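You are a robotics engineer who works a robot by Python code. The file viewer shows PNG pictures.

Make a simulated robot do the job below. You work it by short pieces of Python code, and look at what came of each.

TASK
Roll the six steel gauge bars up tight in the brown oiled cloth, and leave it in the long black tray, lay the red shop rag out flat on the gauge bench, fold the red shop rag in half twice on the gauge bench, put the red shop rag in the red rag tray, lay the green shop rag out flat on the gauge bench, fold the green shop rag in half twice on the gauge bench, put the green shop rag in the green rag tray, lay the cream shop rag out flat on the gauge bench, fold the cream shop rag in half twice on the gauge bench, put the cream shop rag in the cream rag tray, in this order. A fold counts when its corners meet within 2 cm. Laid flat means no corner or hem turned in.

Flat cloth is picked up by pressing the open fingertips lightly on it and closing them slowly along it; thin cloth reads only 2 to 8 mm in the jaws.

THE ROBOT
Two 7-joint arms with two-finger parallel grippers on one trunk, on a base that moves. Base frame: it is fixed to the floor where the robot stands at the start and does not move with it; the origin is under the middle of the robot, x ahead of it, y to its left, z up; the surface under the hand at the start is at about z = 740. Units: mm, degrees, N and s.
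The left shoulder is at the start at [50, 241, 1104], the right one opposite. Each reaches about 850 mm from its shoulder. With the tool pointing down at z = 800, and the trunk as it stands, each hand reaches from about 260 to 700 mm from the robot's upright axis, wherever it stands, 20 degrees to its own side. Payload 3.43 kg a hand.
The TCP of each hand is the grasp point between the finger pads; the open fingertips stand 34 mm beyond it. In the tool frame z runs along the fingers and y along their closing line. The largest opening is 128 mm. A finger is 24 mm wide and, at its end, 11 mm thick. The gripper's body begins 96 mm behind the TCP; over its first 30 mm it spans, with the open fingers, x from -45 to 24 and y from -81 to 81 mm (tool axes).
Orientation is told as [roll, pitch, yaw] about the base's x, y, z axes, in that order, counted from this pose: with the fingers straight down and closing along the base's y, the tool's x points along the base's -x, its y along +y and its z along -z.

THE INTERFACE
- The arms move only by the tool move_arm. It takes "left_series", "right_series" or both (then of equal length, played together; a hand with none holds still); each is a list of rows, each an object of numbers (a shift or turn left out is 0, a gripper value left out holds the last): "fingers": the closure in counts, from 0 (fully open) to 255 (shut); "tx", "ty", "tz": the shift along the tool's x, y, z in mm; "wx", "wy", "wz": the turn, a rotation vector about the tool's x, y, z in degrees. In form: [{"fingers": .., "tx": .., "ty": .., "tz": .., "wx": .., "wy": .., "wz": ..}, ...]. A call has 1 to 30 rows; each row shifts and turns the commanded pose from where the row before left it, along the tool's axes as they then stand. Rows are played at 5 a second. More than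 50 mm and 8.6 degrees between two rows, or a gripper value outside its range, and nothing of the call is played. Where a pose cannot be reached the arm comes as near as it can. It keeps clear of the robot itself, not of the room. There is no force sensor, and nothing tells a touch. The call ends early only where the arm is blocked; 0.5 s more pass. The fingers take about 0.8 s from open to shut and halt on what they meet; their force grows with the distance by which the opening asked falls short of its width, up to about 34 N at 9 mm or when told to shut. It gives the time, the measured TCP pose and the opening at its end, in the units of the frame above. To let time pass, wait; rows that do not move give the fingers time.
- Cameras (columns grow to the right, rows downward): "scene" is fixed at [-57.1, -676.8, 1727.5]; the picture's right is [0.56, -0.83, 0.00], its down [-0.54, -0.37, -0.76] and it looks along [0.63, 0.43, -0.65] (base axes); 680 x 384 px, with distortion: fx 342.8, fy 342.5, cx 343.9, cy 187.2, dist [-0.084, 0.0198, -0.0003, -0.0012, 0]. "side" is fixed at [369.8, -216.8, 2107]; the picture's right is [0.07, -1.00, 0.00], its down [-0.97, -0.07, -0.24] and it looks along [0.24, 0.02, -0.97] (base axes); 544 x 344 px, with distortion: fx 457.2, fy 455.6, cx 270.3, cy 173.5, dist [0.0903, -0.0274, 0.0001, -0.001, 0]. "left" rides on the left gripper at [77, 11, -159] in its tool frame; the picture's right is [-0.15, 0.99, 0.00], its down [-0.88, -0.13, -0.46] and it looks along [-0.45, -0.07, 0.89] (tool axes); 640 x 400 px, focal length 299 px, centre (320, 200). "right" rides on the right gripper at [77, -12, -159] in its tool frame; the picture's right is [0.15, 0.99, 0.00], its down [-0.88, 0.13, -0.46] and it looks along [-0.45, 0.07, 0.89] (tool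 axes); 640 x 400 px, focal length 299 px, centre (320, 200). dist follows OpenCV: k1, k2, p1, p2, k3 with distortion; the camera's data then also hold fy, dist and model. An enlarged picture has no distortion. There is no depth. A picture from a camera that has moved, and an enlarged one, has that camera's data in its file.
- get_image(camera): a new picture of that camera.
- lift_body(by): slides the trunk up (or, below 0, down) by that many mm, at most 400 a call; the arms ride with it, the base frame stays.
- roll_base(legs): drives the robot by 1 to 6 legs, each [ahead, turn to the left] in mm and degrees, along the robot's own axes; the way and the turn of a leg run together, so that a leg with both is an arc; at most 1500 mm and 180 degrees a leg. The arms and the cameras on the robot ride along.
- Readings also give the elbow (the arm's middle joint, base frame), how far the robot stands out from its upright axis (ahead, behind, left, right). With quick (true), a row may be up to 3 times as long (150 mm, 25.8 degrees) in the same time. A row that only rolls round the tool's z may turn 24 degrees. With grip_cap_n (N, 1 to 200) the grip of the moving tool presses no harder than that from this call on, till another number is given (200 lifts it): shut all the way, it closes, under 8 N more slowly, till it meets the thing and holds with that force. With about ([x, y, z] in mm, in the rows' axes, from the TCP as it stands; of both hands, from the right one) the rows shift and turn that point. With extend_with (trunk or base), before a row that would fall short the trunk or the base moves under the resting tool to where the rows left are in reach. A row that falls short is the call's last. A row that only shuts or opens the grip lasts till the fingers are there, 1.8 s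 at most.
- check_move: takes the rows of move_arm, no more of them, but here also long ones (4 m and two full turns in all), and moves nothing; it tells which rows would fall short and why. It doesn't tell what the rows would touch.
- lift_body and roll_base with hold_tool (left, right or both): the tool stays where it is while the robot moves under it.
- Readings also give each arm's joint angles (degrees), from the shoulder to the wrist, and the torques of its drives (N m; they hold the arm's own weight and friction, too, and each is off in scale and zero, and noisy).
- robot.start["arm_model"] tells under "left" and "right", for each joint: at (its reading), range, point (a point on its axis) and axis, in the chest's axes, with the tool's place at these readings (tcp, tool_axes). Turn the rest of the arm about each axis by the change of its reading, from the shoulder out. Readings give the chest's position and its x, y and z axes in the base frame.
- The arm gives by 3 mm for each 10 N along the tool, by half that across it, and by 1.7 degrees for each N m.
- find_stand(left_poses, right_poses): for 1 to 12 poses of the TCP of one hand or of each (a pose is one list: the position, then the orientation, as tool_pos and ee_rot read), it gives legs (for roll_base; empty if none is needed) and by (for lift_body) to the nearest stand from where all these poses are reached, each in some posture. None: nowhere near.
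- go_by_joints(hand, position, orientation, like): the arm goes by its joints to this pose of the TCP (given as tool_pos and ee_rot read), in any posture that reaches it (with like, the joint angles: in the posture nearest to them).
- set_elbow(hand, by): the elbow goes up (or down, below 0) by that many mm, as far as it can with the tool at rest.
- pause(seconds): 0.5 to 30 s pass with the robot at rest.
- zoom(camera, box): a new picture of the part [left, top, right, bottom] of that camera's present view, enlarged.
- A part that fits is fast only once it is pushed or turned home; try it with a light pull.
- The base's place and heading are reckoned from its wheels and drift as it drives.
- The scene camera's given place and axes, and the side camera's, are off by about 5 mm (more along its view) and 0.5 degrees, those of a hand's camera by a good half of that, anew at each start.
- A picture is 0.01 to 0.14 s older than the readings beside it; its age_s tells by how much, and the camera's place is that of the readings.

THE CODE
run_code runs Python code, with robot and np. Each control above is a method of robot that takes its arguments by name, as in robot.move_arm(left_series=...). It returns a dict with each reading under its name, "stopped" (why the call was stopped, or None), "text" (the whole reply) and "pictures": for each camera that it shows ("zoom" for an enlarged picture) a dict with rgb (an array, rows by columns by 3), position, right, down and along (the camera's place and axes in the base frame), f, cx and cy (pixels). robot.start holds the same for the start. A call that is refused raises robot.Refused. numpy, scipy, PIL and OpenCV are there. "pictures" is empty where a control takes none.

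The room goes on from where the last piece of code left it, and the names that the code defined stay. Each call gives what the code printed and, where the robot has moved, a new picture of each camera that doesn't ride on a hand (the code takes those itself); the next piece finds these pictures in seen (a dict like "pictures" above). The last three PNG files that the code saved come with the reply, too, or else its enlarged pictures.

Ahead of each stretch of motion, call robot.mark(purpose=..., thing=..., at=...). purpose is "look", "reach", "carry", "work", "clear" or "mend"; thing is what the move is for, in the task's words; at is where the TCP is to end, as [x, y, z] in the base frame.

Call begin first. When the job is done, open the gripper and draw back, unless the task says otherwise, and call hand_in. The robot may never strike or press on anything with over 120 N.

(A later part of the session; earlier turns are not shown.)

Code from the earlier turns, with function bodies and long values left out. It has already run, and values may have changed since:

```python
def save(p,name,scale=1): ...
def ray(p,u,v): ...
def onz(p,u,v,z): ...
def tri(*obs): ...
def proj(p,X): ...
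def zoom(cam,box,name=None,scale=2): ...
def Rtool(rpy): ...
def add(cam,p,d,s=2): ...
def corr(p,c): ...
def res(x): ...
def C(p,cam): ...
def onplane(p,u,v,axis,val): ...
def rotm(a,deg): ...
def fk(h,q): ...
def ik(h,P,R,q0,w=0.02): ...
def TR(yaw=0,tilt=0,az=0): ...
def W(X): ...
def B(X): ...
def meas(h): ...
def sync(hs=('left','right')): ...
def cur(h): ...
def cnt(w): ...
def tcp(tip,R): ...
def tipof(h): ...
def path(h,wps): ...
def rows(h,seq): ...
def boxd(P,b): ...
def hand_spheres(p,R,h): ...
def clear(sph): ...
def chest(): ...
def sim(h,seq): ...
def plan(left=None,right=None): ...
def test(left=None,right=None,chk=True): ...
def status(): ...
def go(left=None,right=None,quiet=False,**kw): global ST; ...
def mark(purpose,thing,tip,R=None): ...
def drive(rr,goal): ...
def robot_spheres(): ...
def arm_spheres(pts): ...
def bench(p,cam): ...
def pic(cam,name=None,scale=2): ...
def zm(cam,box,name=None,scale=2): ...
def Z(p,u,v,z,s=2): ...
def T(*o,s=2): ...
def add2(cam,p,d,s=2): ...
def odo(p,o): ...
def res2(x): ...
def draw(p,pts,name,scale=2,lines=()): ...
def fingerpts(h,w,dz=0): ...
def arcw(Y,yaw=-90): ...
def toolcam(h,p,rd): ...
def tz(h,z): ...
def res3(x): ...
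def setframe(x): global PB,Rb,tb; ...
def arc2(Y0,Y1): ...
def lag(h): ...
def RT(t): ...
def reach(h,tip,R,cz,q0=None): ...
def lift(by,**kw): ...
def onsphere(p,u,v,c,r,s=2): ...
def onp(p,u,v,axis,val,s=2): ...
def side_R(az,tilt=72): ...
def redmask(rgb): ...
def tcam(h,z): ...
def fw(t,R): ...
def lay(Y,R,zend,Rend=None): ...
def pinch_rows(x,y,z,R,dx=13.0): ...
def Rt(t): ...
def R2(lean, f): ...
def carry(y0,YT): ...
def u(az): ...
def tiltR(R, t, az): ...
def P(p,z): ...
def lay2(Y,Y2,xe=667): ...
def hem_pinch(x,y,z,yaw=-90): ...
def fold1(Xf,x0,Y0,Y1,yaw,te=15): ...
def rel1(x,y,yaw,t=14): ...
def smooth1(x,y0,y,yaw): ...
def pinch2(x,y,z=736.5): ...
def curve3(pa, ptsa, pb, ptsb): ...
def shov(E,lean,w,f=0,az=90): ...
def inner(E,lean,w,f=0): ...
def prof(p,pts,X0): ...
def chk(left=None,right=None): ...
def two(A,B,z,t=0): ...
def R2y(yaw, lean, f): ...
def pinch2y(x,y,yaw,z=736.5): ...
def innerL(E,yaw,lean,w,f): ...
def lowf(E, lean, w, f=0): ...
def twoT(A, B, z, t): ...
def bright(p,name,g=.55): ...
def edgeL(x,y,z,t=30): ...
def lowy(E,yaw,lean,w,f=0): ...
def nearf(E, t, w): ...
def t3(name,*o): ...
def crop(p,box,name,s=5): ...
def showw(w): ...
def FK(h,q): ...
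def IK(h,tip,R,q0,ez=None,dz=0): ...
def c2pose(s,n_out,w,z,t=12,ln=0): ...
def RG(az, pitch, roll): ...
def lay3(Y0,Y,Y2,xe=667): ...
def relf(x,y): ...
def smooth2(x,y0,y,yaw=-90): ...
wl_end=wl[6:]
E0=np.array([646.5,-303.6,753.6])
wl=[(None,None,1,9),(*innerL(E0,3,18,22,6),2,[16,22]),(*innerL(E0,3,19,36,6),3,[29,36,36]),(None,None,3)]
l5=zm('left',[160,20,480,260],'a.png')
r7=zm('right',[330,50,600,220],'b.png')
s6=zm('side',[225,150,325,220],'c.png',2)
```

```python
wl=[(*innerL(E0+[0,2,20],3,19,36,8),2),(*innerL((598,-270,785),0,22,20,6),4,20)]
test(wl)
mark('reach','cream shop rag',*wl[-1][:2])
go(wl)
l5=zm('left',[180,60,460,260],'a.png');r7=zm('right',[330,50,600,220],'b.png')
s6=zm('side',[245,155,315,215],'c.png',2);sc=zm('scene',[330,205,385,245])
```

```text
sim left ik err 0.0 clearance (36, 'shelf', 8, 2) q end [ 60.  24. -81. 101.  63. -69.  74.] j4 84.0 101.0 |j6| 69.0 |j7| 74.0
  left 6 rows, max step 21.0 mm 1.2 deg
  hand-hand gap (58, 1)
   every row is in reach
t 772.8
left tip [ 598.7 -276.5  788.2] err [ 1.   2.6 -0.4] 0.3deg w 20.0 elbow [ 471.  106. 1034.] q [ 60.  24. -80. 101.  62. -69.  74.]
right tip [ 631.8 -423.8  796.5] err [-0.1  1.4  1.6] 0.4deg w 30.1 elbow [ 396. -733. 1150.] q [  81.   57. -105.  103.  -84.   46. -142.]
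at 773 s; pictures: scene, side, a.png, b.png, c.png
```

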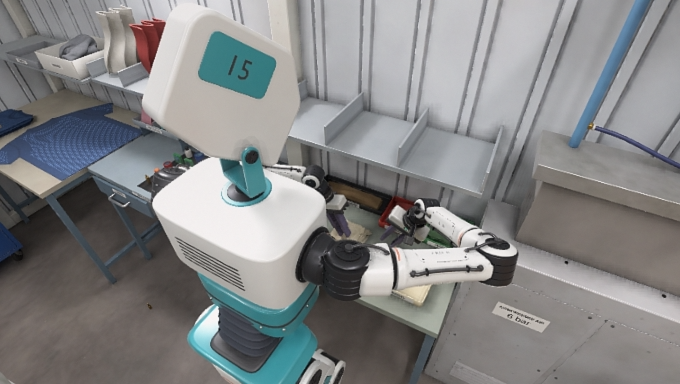

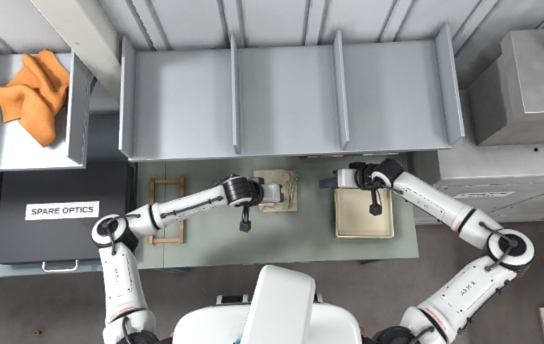

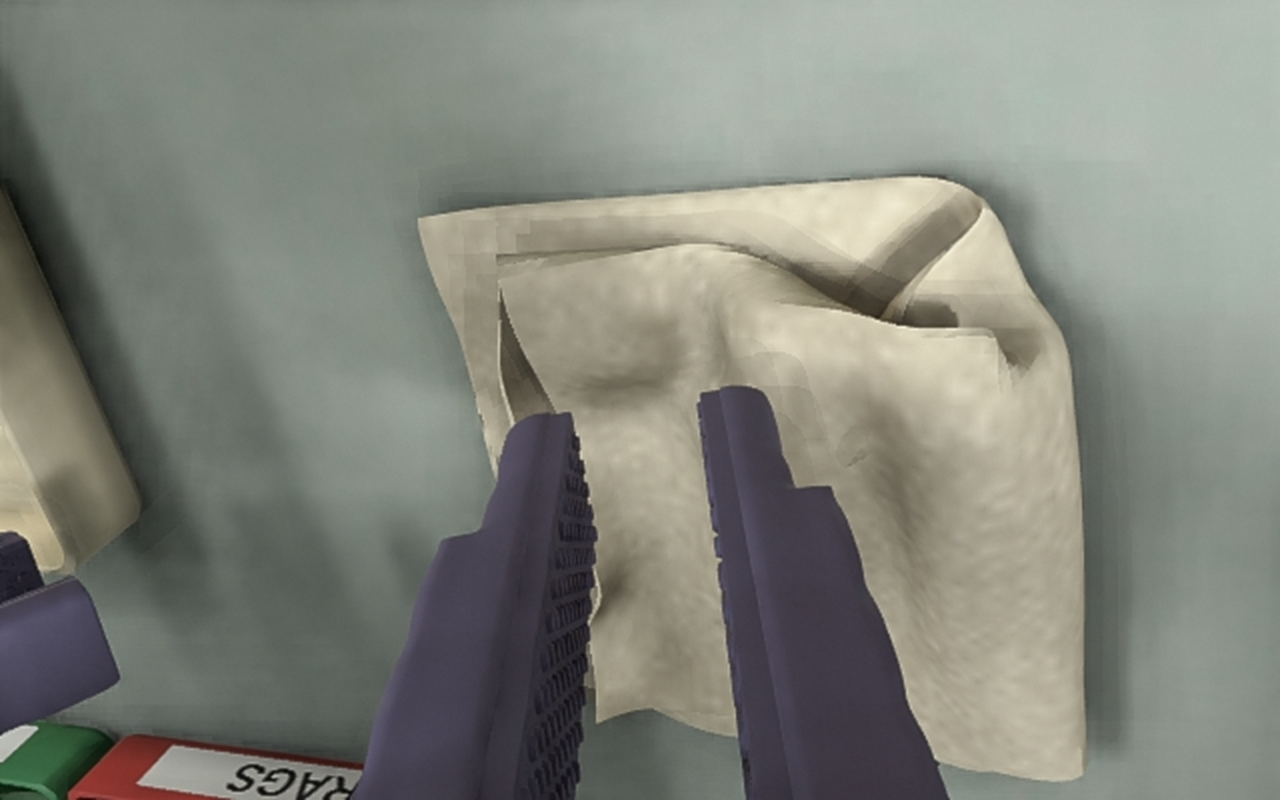

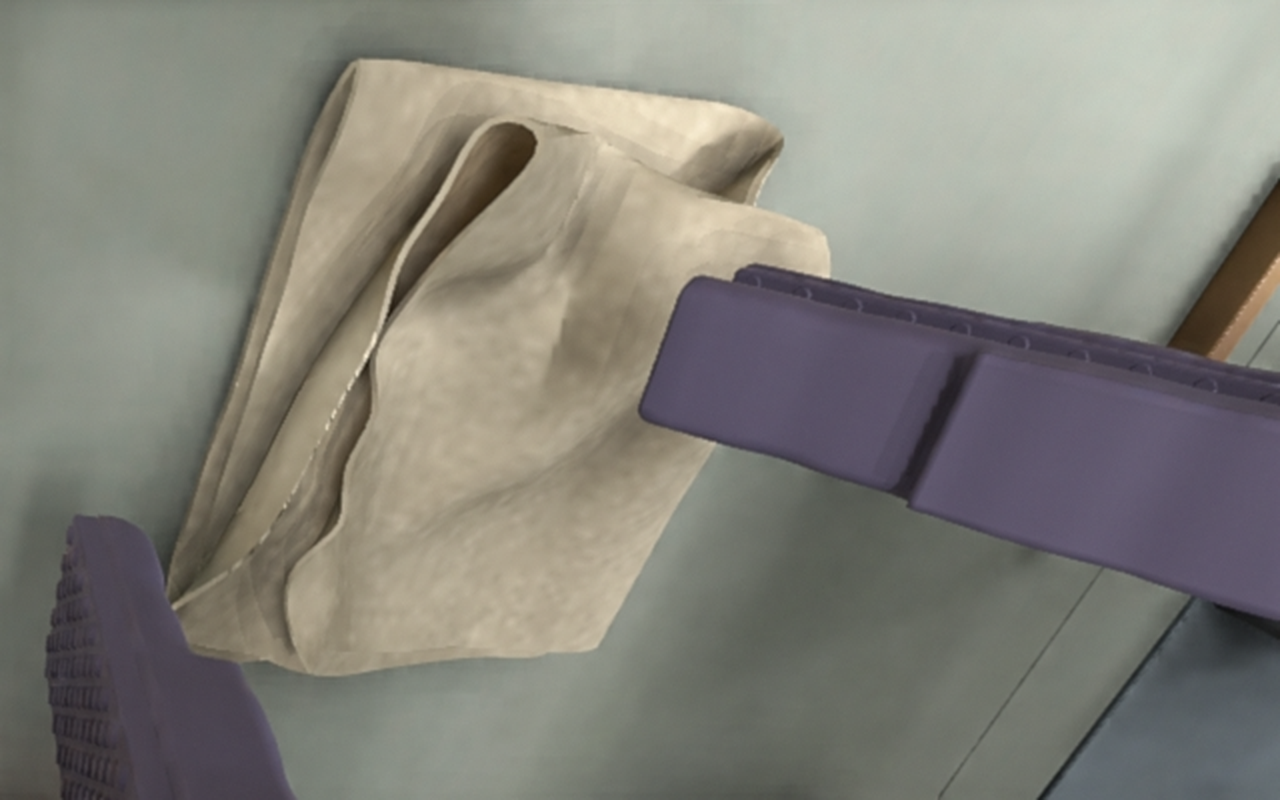

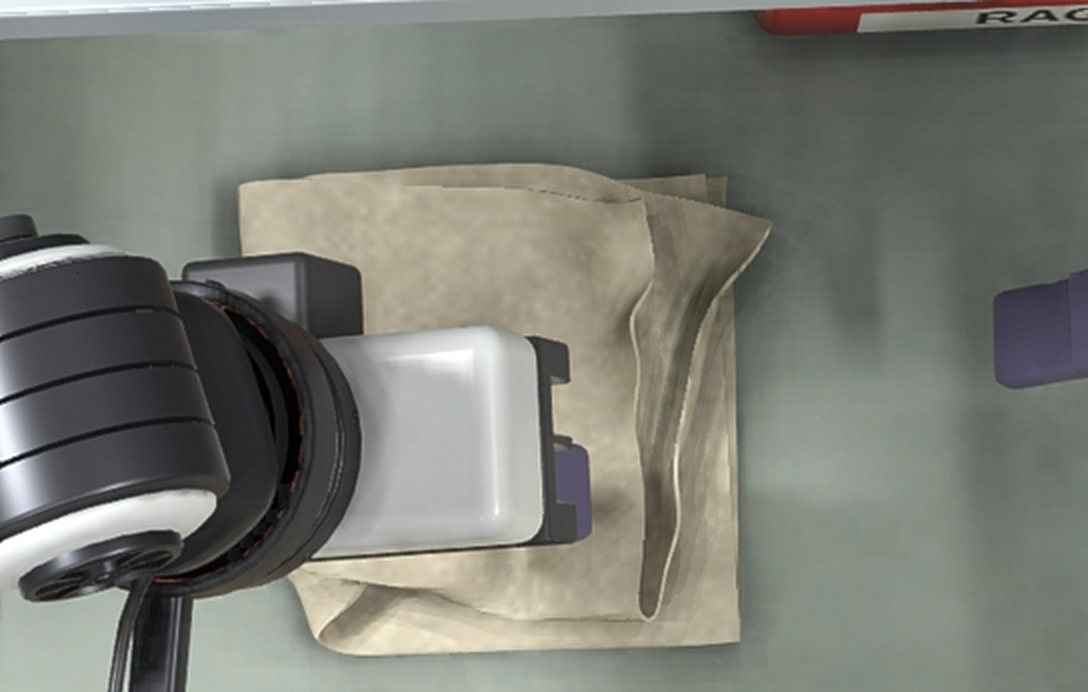

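```python
wl=[(*innerL((586,-290,770),0,22,20,3),2),(*innerL((586,-291,746),0,22,20,2),3),(*innerL((583,-317,746),0,22,20,2),6),(None,None,1)]
mark('mend','cream shop rag',*wl[-2][:2])
go(wl)
l5=zm('left',[180,60,460,260],'a.png');r7=zm('right',[330,50,600,220],'b.png')
s6=zm('side',[245,155,315,215],'c.png',2)
```

```text
t 775.2
left tip [ 583.  -323.5  751. ] err [0.1 2.6 1.3] 0.4deg w 20.2 elbow [ 478.   59. 1018.] q [ 57.  15. -83.  91.  63. -68.  74.]
right tip [ 631.8 -423.9  796.3] err [-0.1  1.3  1.4] 0.4deg w 30.1 elbow [ 395. -732. 1149.] q [  81.   57. -105.  103.  -84.   46. -142.]
at 775 s; pictures: scene, side, a.png, b.png, c.png
```

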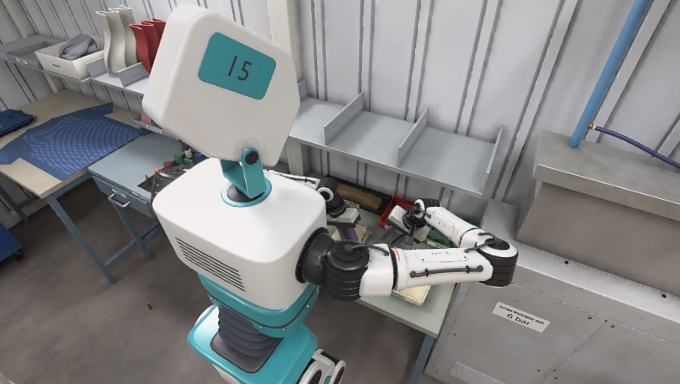

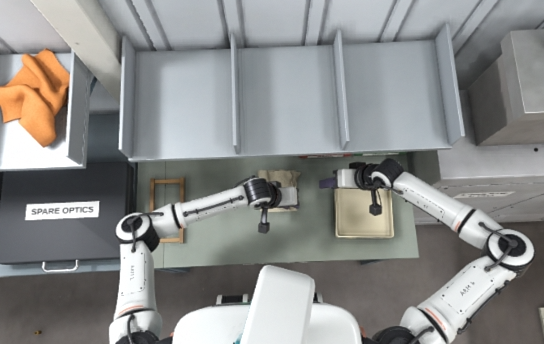

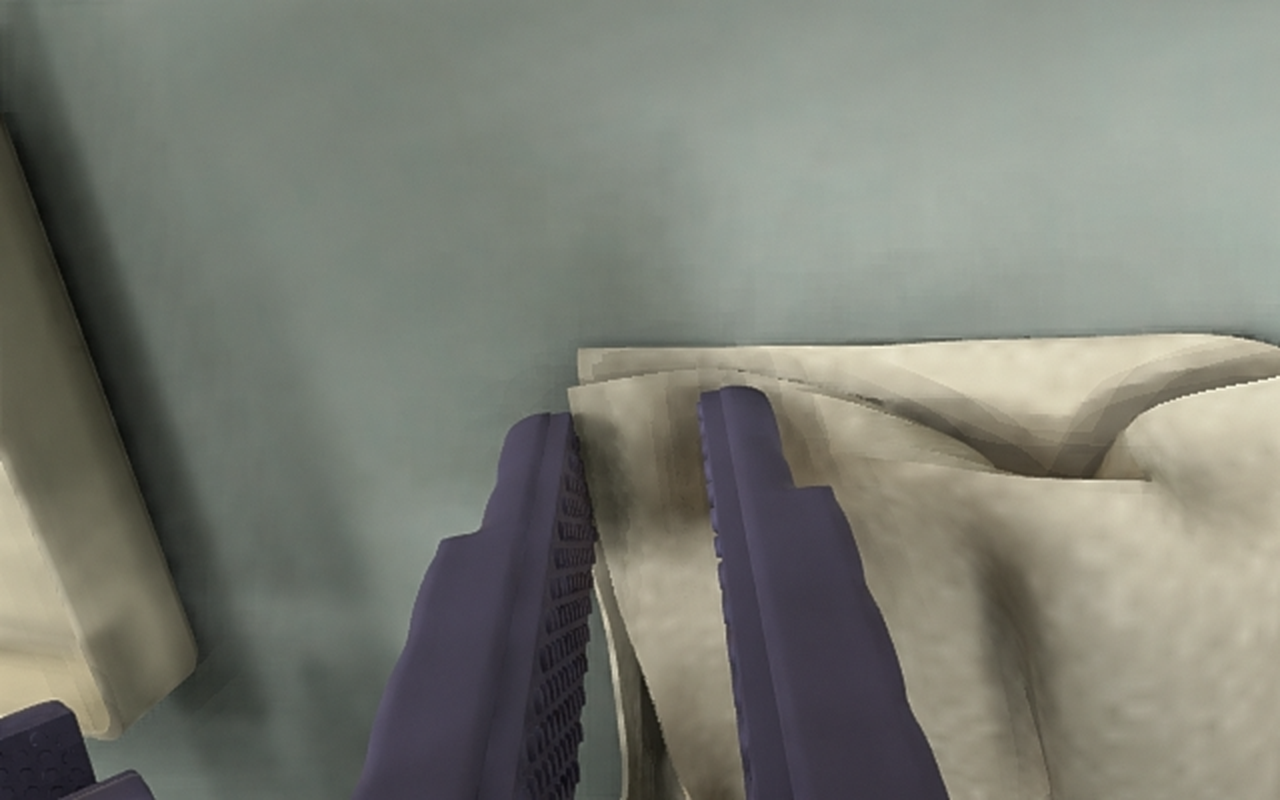

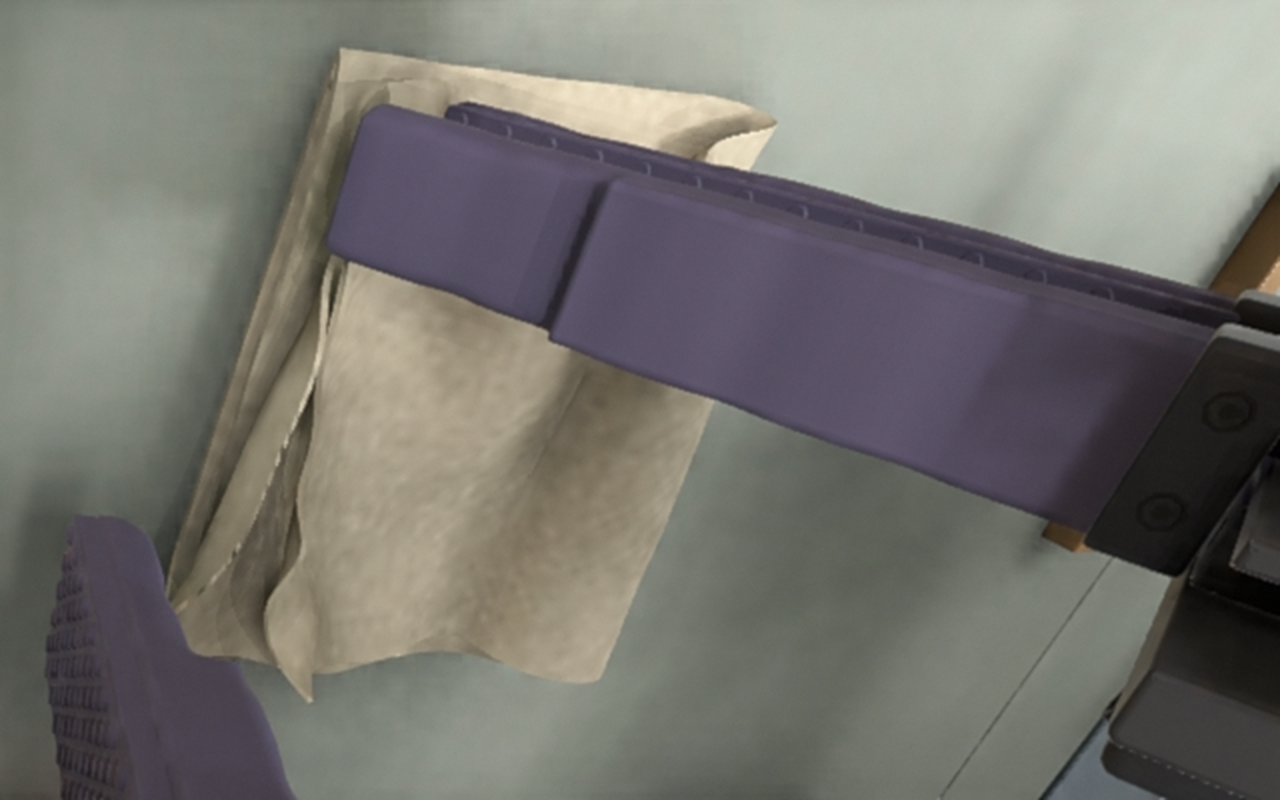

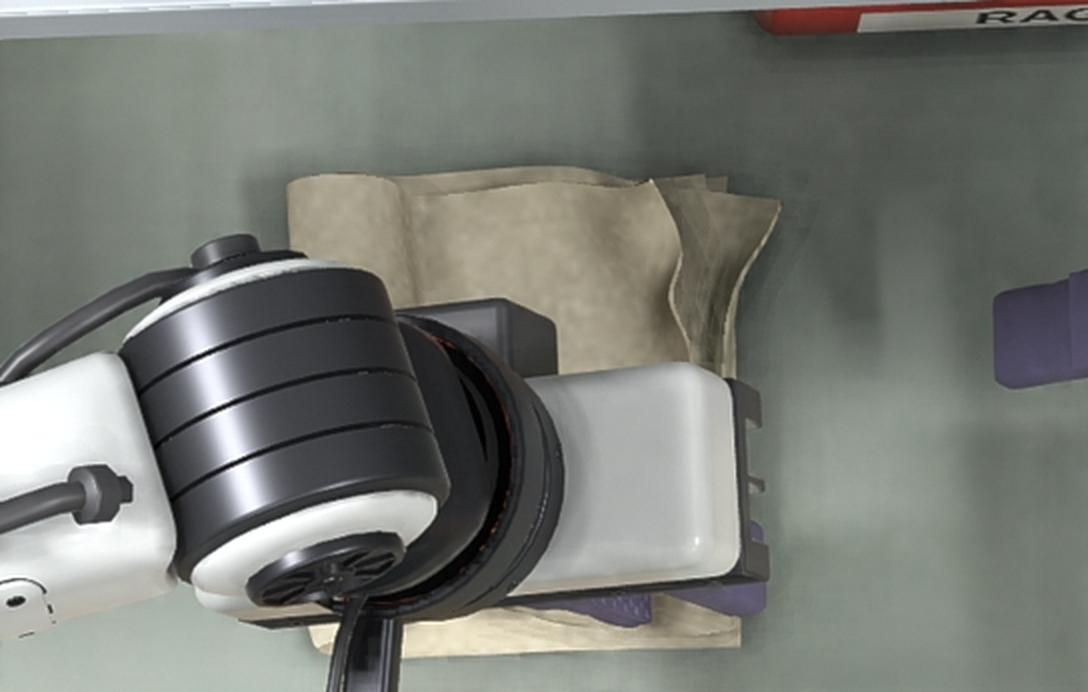

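```python
wl=[(*innerL((584,-316,766),0,22,20,3),2),(*innerL((630,-305,778),0,22,20,3),3),(*innerL((674,-301,768),0,22,20,2),3),(*innerL((675,-302,749),0,22,20,1),3),(*innerL((675,-314,749),0,22,20,1),4),(None,None,1)]
test(wl)
mark('mend','cream shop rag',*wl[-2][:2])
go(wl)
l5=zm('left',[180,60,460,260],'a.png');r7=zm('right',[330,50,600,220],'b.png')
sc=zm('scene',[330,205,385,245],'c.png')
```

```text
sim left ik err 0.0 clearance (32, 'shelf', 27, 6) q end [ 61.   7. -78.  66.  73. -67.  54.] j4 66.0 93.0 |j6| 69.0 |j7| 75.0
  left 16 rows, max step 19.7 mm 0.5 deg
  hand-hand gap (61, 1)
   every row is in reach
t 778.6
left tip [ 675.5 -321.   752.3] err [ 0.4  1.9 -0.3] 0.5deg w 20.2 elbow [ 493.   21. 1037.] q [ 62.   8. -78.  66.  72. -67.  55.]
right tip [ 631.8 -424.   796.2] err [-0.2  1.2  1.3] 0.4deg w 30.1 elbow [ 395. -732. 1149.] q [  81.   57. -105.  103.  -84.   46. -142.]
at 779 s; pictures: scene, side, a.png, b.png, c.png
```

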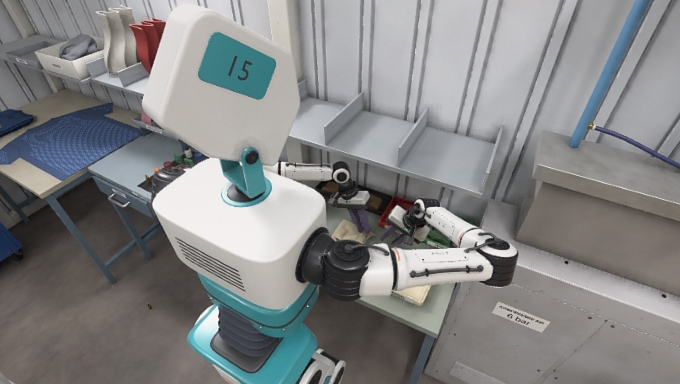

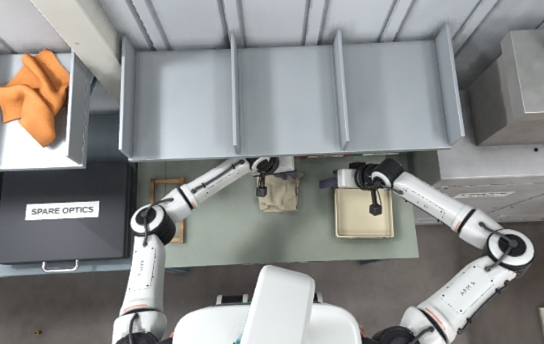

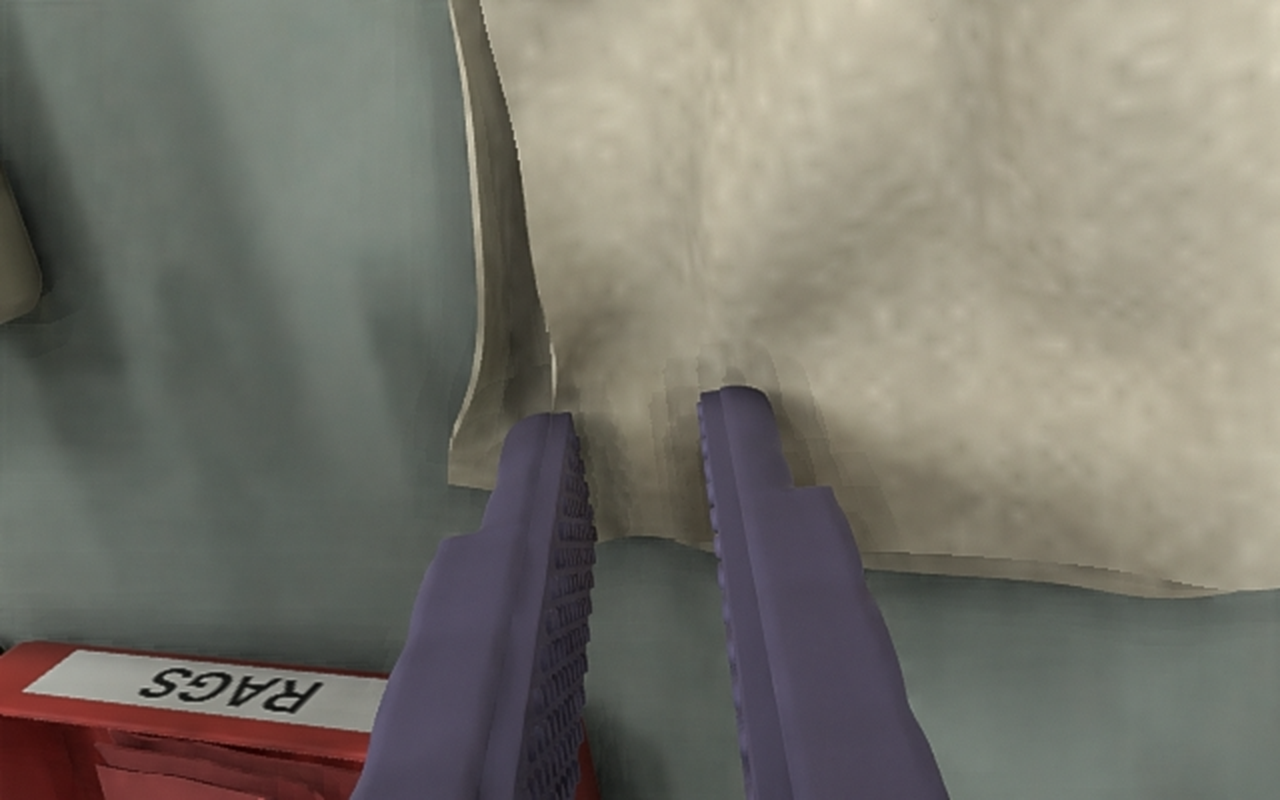

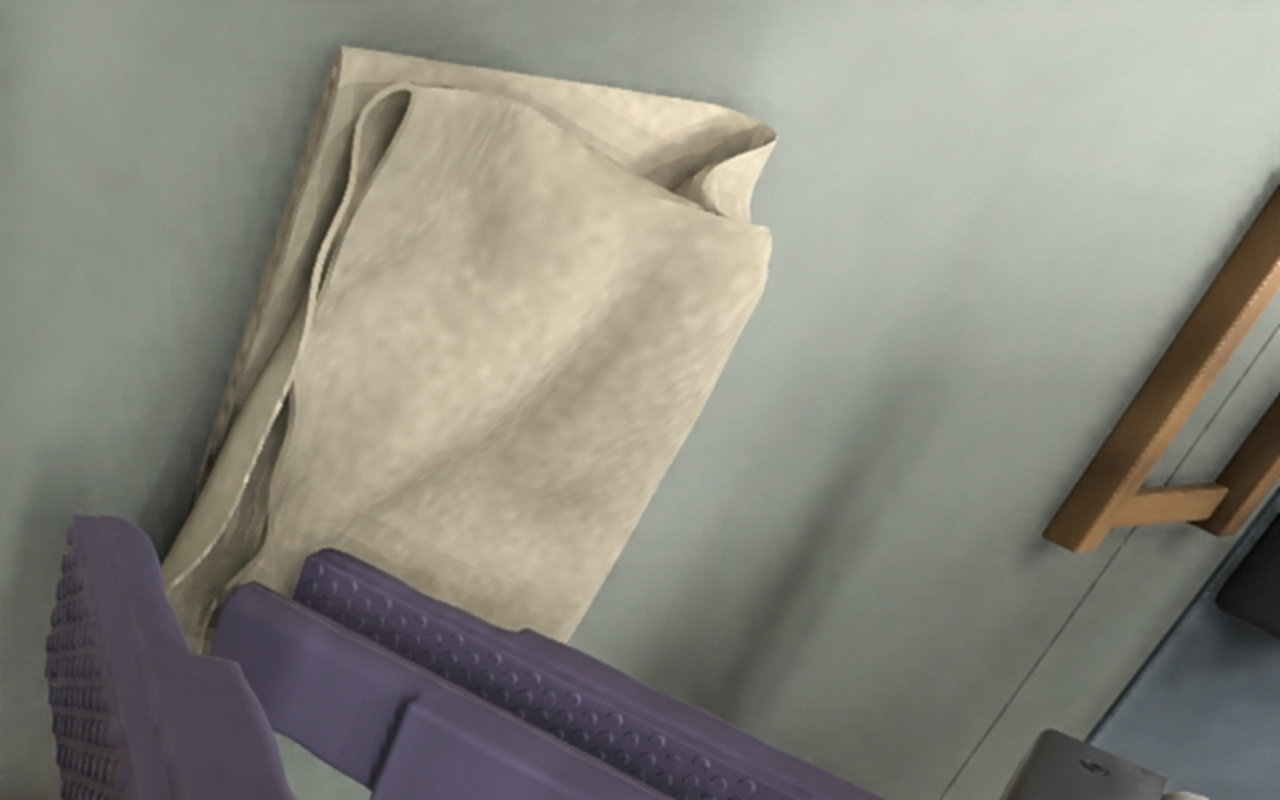

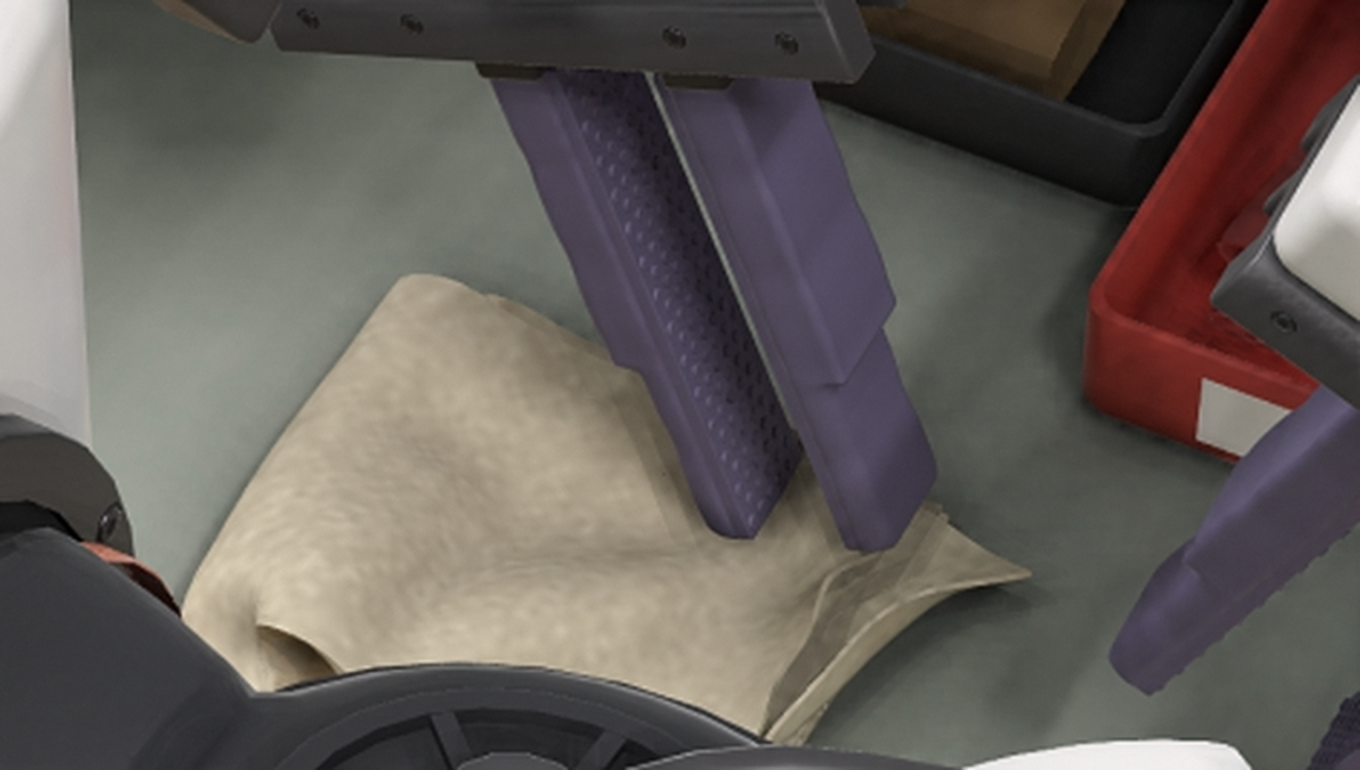

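```python
t3('c3',(l5,448,484),(sc,1031,574))
print('hem4',Z(l5,555,380,751).round(1),Z(l5,520,150,750).round(1),'hem3',Z(l5,478,300,753).round(1))
s6=zm('side',[245,155,315,215],'c.png',2)
l6=zm('left',[400,120,600,245],'a.png')
r8=zm('right',[380,50,520,150],'b.png')
```

```text
c3 [ 683.3 -364.   747.9] [0.4 0.4]
hem4 [ 661.7 -335.   751. ] [ 623.5 -333.6  750. ] hem3 [ 646.4 -345.4  753. ]
at 779 s; pictures: c.png, a.png, b.png
```

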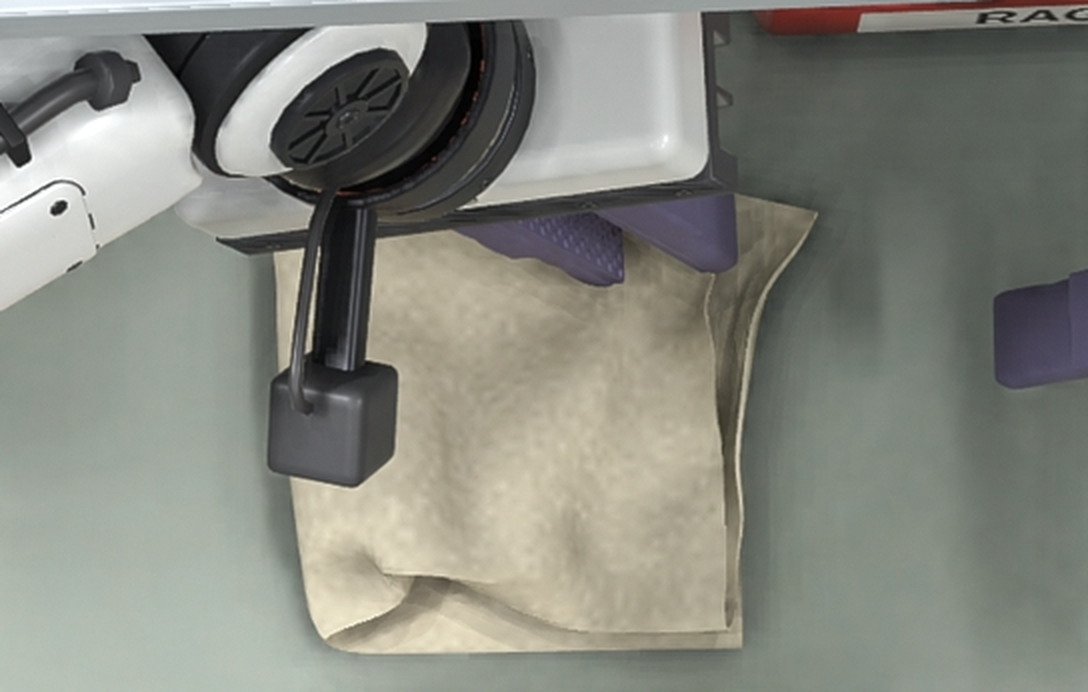

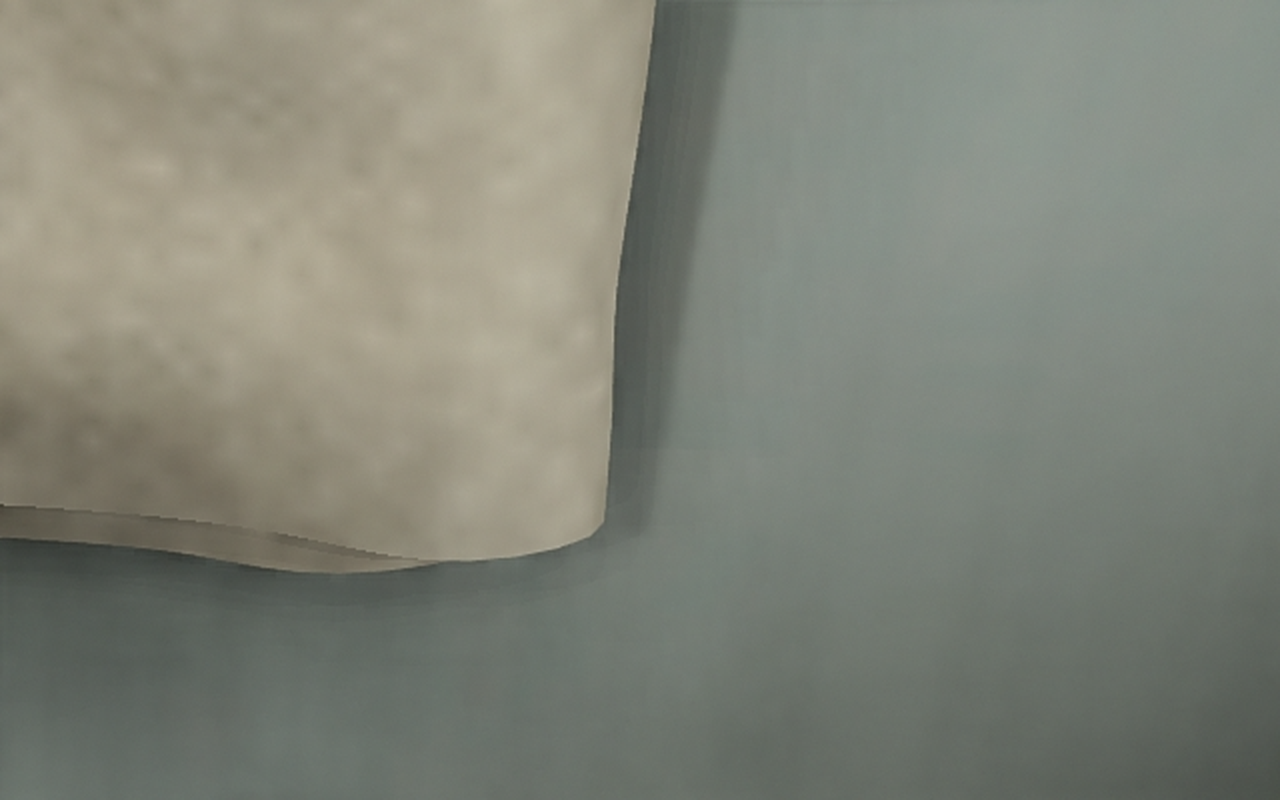

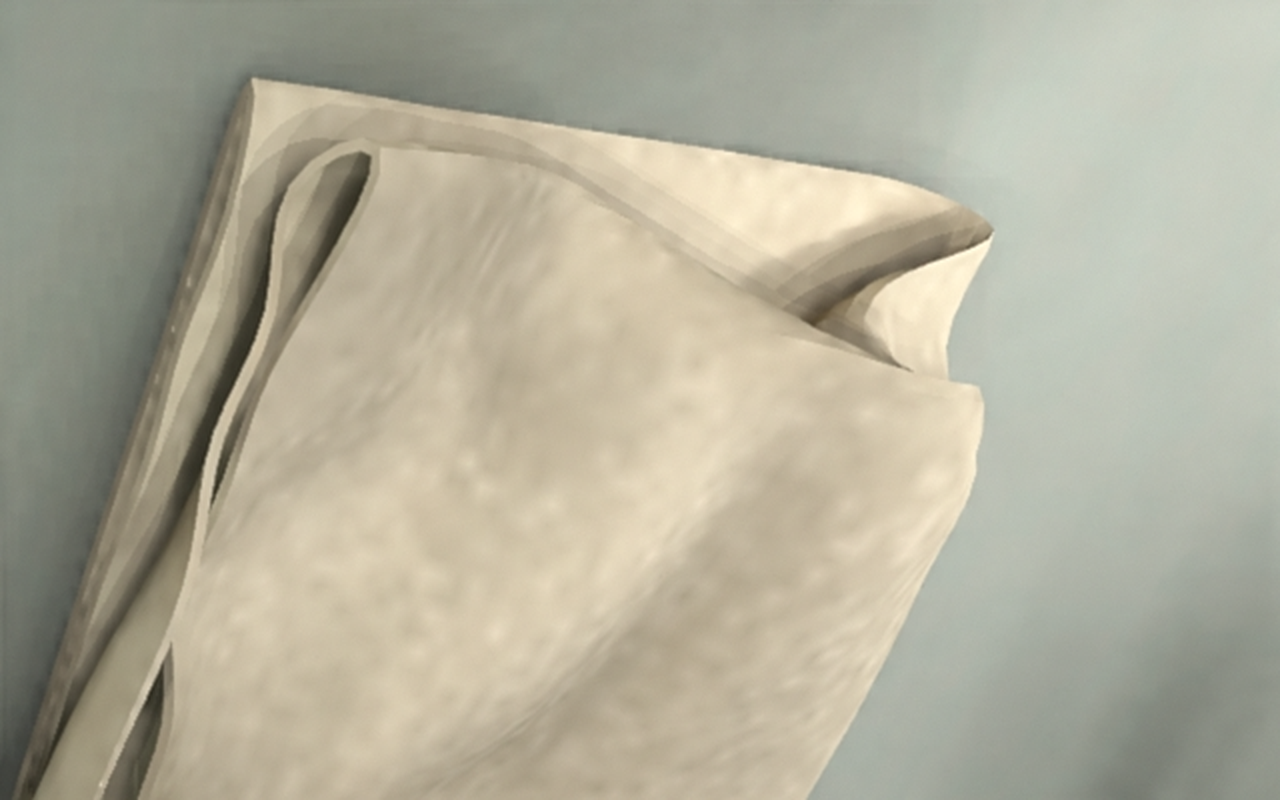

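```python
print('far edge 4');curve3(l6,[(605,520),(590,538),(540,553),(480,560),(420,558),(350,545),(280,532),(150,516),(10,505)],sc,[(385,300),(398,280),(415,274),(440,277),(470,290),(490,300),(540,328),(600,358),(640,375)])
print('far edge 3');curve3(l6,[(400,568),(330,573),(250,565),(120,548),(10,538)],sc,[(485,294),(500,296),(540,314),(600,350),(640,372)])
print('spine side',[Z(s6,u_,v_,755).round(1) for u_,v_ in [(275,255),(280,380),(295,520),(310,615)]],'left',[Z(l6,u_,v_,755).round(1) for u_,v_ in [(605,500),(617,290),(655,10)]])
print('near edge up');curve3(r8,[(375,150),(460,152),(545,165),(650,225),(760,295),(860,350),(975,388)],s6,[(728,628),(640,632),(560,625),(500,598),(455,578),(415,577),(385,574),(375,555)])
```

```text
far edge 4
(605, 520) [ 697.5 -212.9  740.8] [0. 0.]
(590, 538) [ 697.6 -214.5  744.2] [0. 0.]
(540, 553) [ 696.8 -219.   748.9] [0. 0.]
(480, 560) [ 696.9 -224.1  750.5] [0. 0.]
(420, 558) [ 697.7 -229.1  749.4] [0. 0.]
(350, 545) [ 695.3 -235.3  751.7] [0. 0.]
(280, 532) [ 694.  -241.5  752.1] [0. 0.]
(150, 516) [ 694.5 -253.6  749.2] [0. 0.]
(10, 505) [ 695.5 -267.6  746.4] [0. 0.]
far edge 3
(400, 568) [ 704.4 -230.6  741.1] [0.6 0.6]
(330, 573) [ 702.4 -236.8  745.3] [0. 0.]
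(250, 565) [ 701.6 -244.2  745.7] [0. 0.]
(120, 548) [ 705.7 -257.6  736.9] [0. 0.]
(10, 538) [ 702.7 -268.5  739.6] [0.7 0.7]
spine side [array([ 674.2, -218.1,  755. ]), array([ 639.9, -218.4,  755. ]), array([ 601.9, -221.3,  755. ]), array([ 576.4, -224.5,  755. ])] left [array([ 687.6, -215.2,  755. ]), array([ 667.6, -216.3,  755. ]), array([ 644.2, -216.2,  755. ])]
near edge up
(375, 150) [ 568.  -333.9  759.8] [0. 0.]
(460, 152) [ 569.6 -311.3  747.9] [0.2 0.2]
(545, 165) [ 567.8 -310.8  759.4] [0.1 0.1]
(650, 225) [ 573.5 -286.2  753.5] [0. 0.]
(760, 295) [ 578.  -274.5  761.4] [0.1 0.1]
(860, 350) [ 581.  -265.3  769.4] [0. 0.]
(975, 388) [ 584.  -244.6  770.3] [0. 0.]
at 779 s; pictures: none, as the robot has not moved
```

```python
l7=zm('left',[360,170,460,232],'a.png');bright(l7,'a.png',0.9)
for a,b in [((10,505),(10,538)),((150,516),(120,548)),((280,532),(250,565))]: print('L4',Z(l6,*a,747.5).round(1),'L3',Z(l6,*b,745).round(1))
for a,b in [((870,551),(870,570)),((1000,558),(1000,577))]: print('L4',Z(l5,*a,747).round(1),'L3',Z(l5,*b,745).round(1))
print(l6['position'])
sc2=zm('scene',[340,212,372,232],'b.png');bright(sc2,'b.png',0.8)
```

```text
L4 [ 694.9 -267.4  747.5] L3 [ 700.3 -267.9  745. ]
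L4 [ 695.5 -253.7  747.5] L3 [ 700.9 -256.8  745. ]
L4 [ 696.6 -241.5  747.5] L3 [ 702.1 -244.2  745. ]
L4 [ 695.1 -283.5  747. ] L3 [ 700.  -284.3  745. ]
L4 [ 695.3 -262.1  747. ] L3 [ 700.1 -262.4  745. ]
[ 594.7 -239.4  924.5]
at 779 s; pictures: a.png, b.png
```

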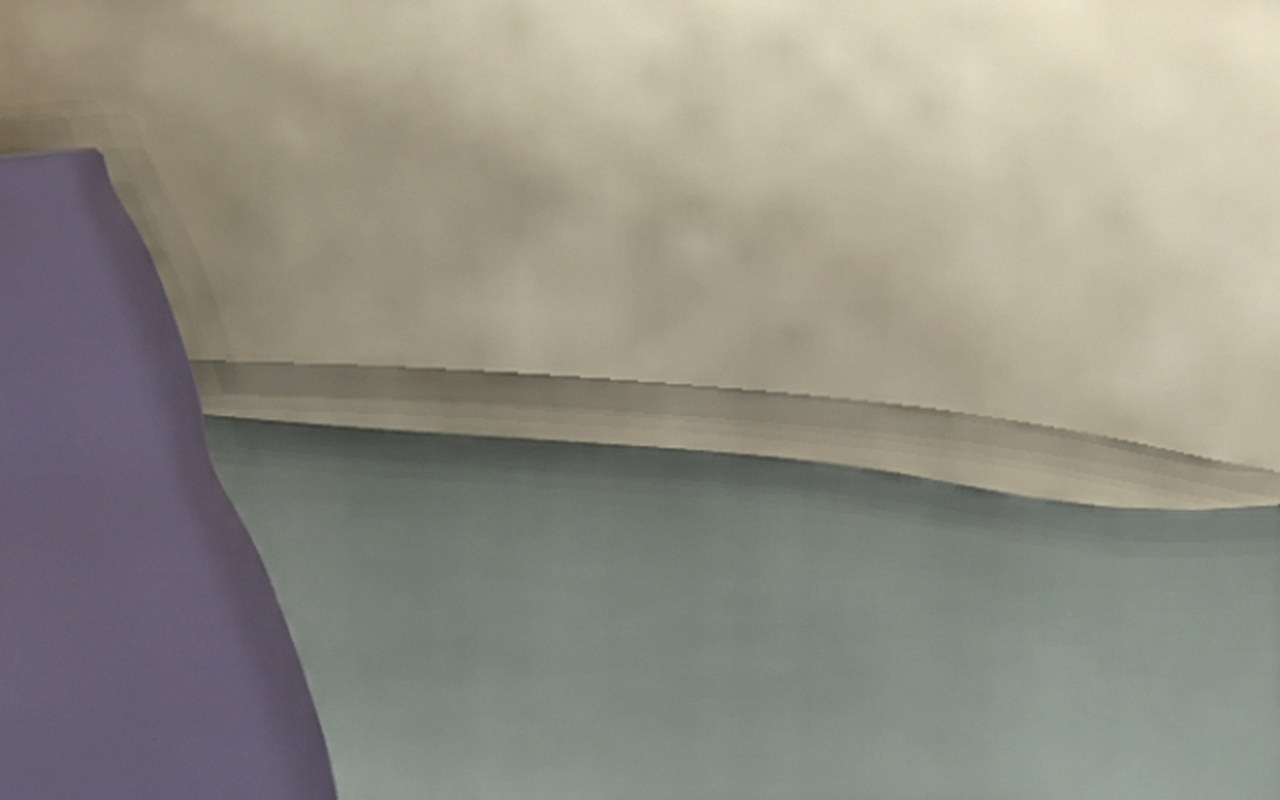

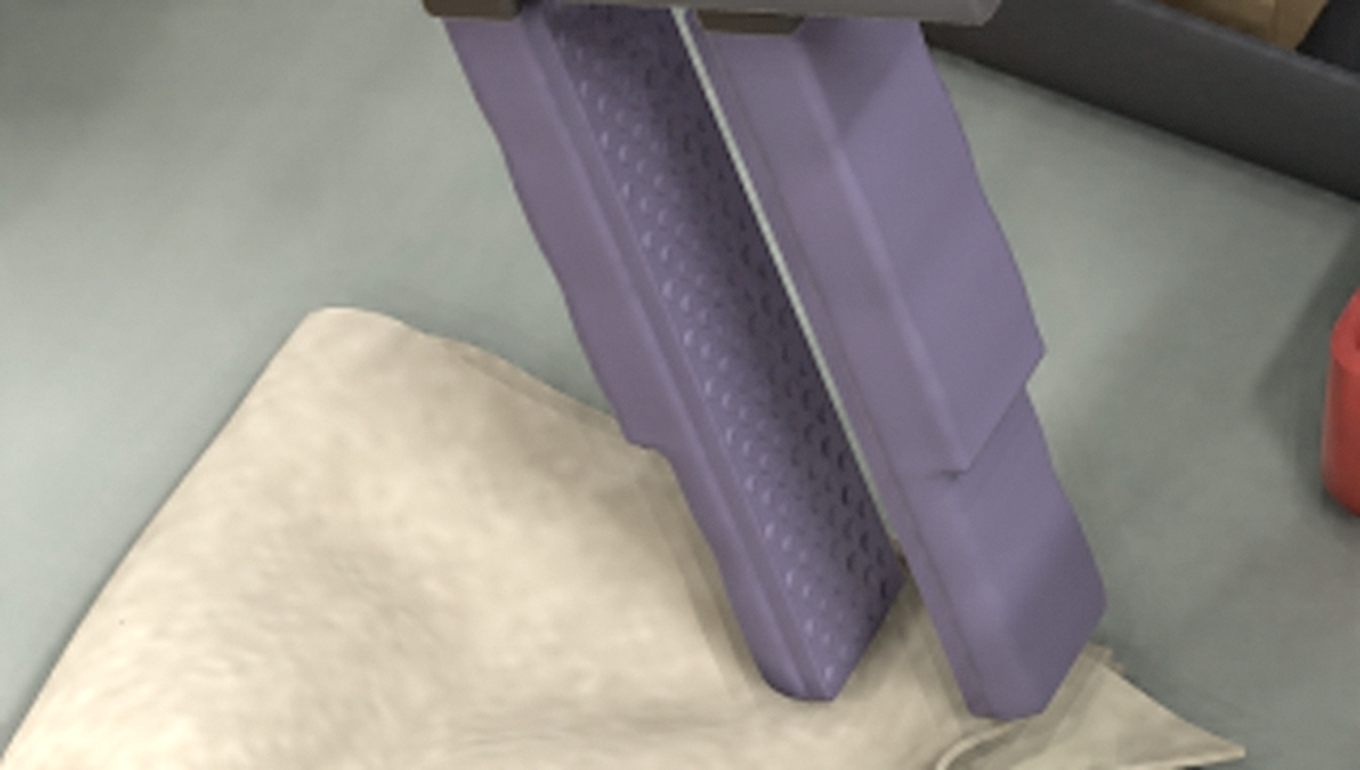

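```python
status()
pa=zm('side',[245,155,315,215],'a.png')
pb=zm('right',[330,50,600,220],'b.png')
pc=zm('left',[180,60,460,260],'c.png')
import inspect
```

```text
left tip [ 675.5 -321.   752.3] err [ 0.4  1.9 -0.3] 0.5deg w 20.2 elbow [ 493.   21. 1037.] q [ 62.   8. -78.  66.  72. -67.  55.]
right tip [ 631.8 -424.   796.2] err [-0.2  1.2  1.3] 0.4deg w 30.1 elbow [ 395. -732. 1149.] q [  81.   57. -105.  103.  -84.   46. -142.]
at 779 s; pictures: a.png, b.png, c.png
```

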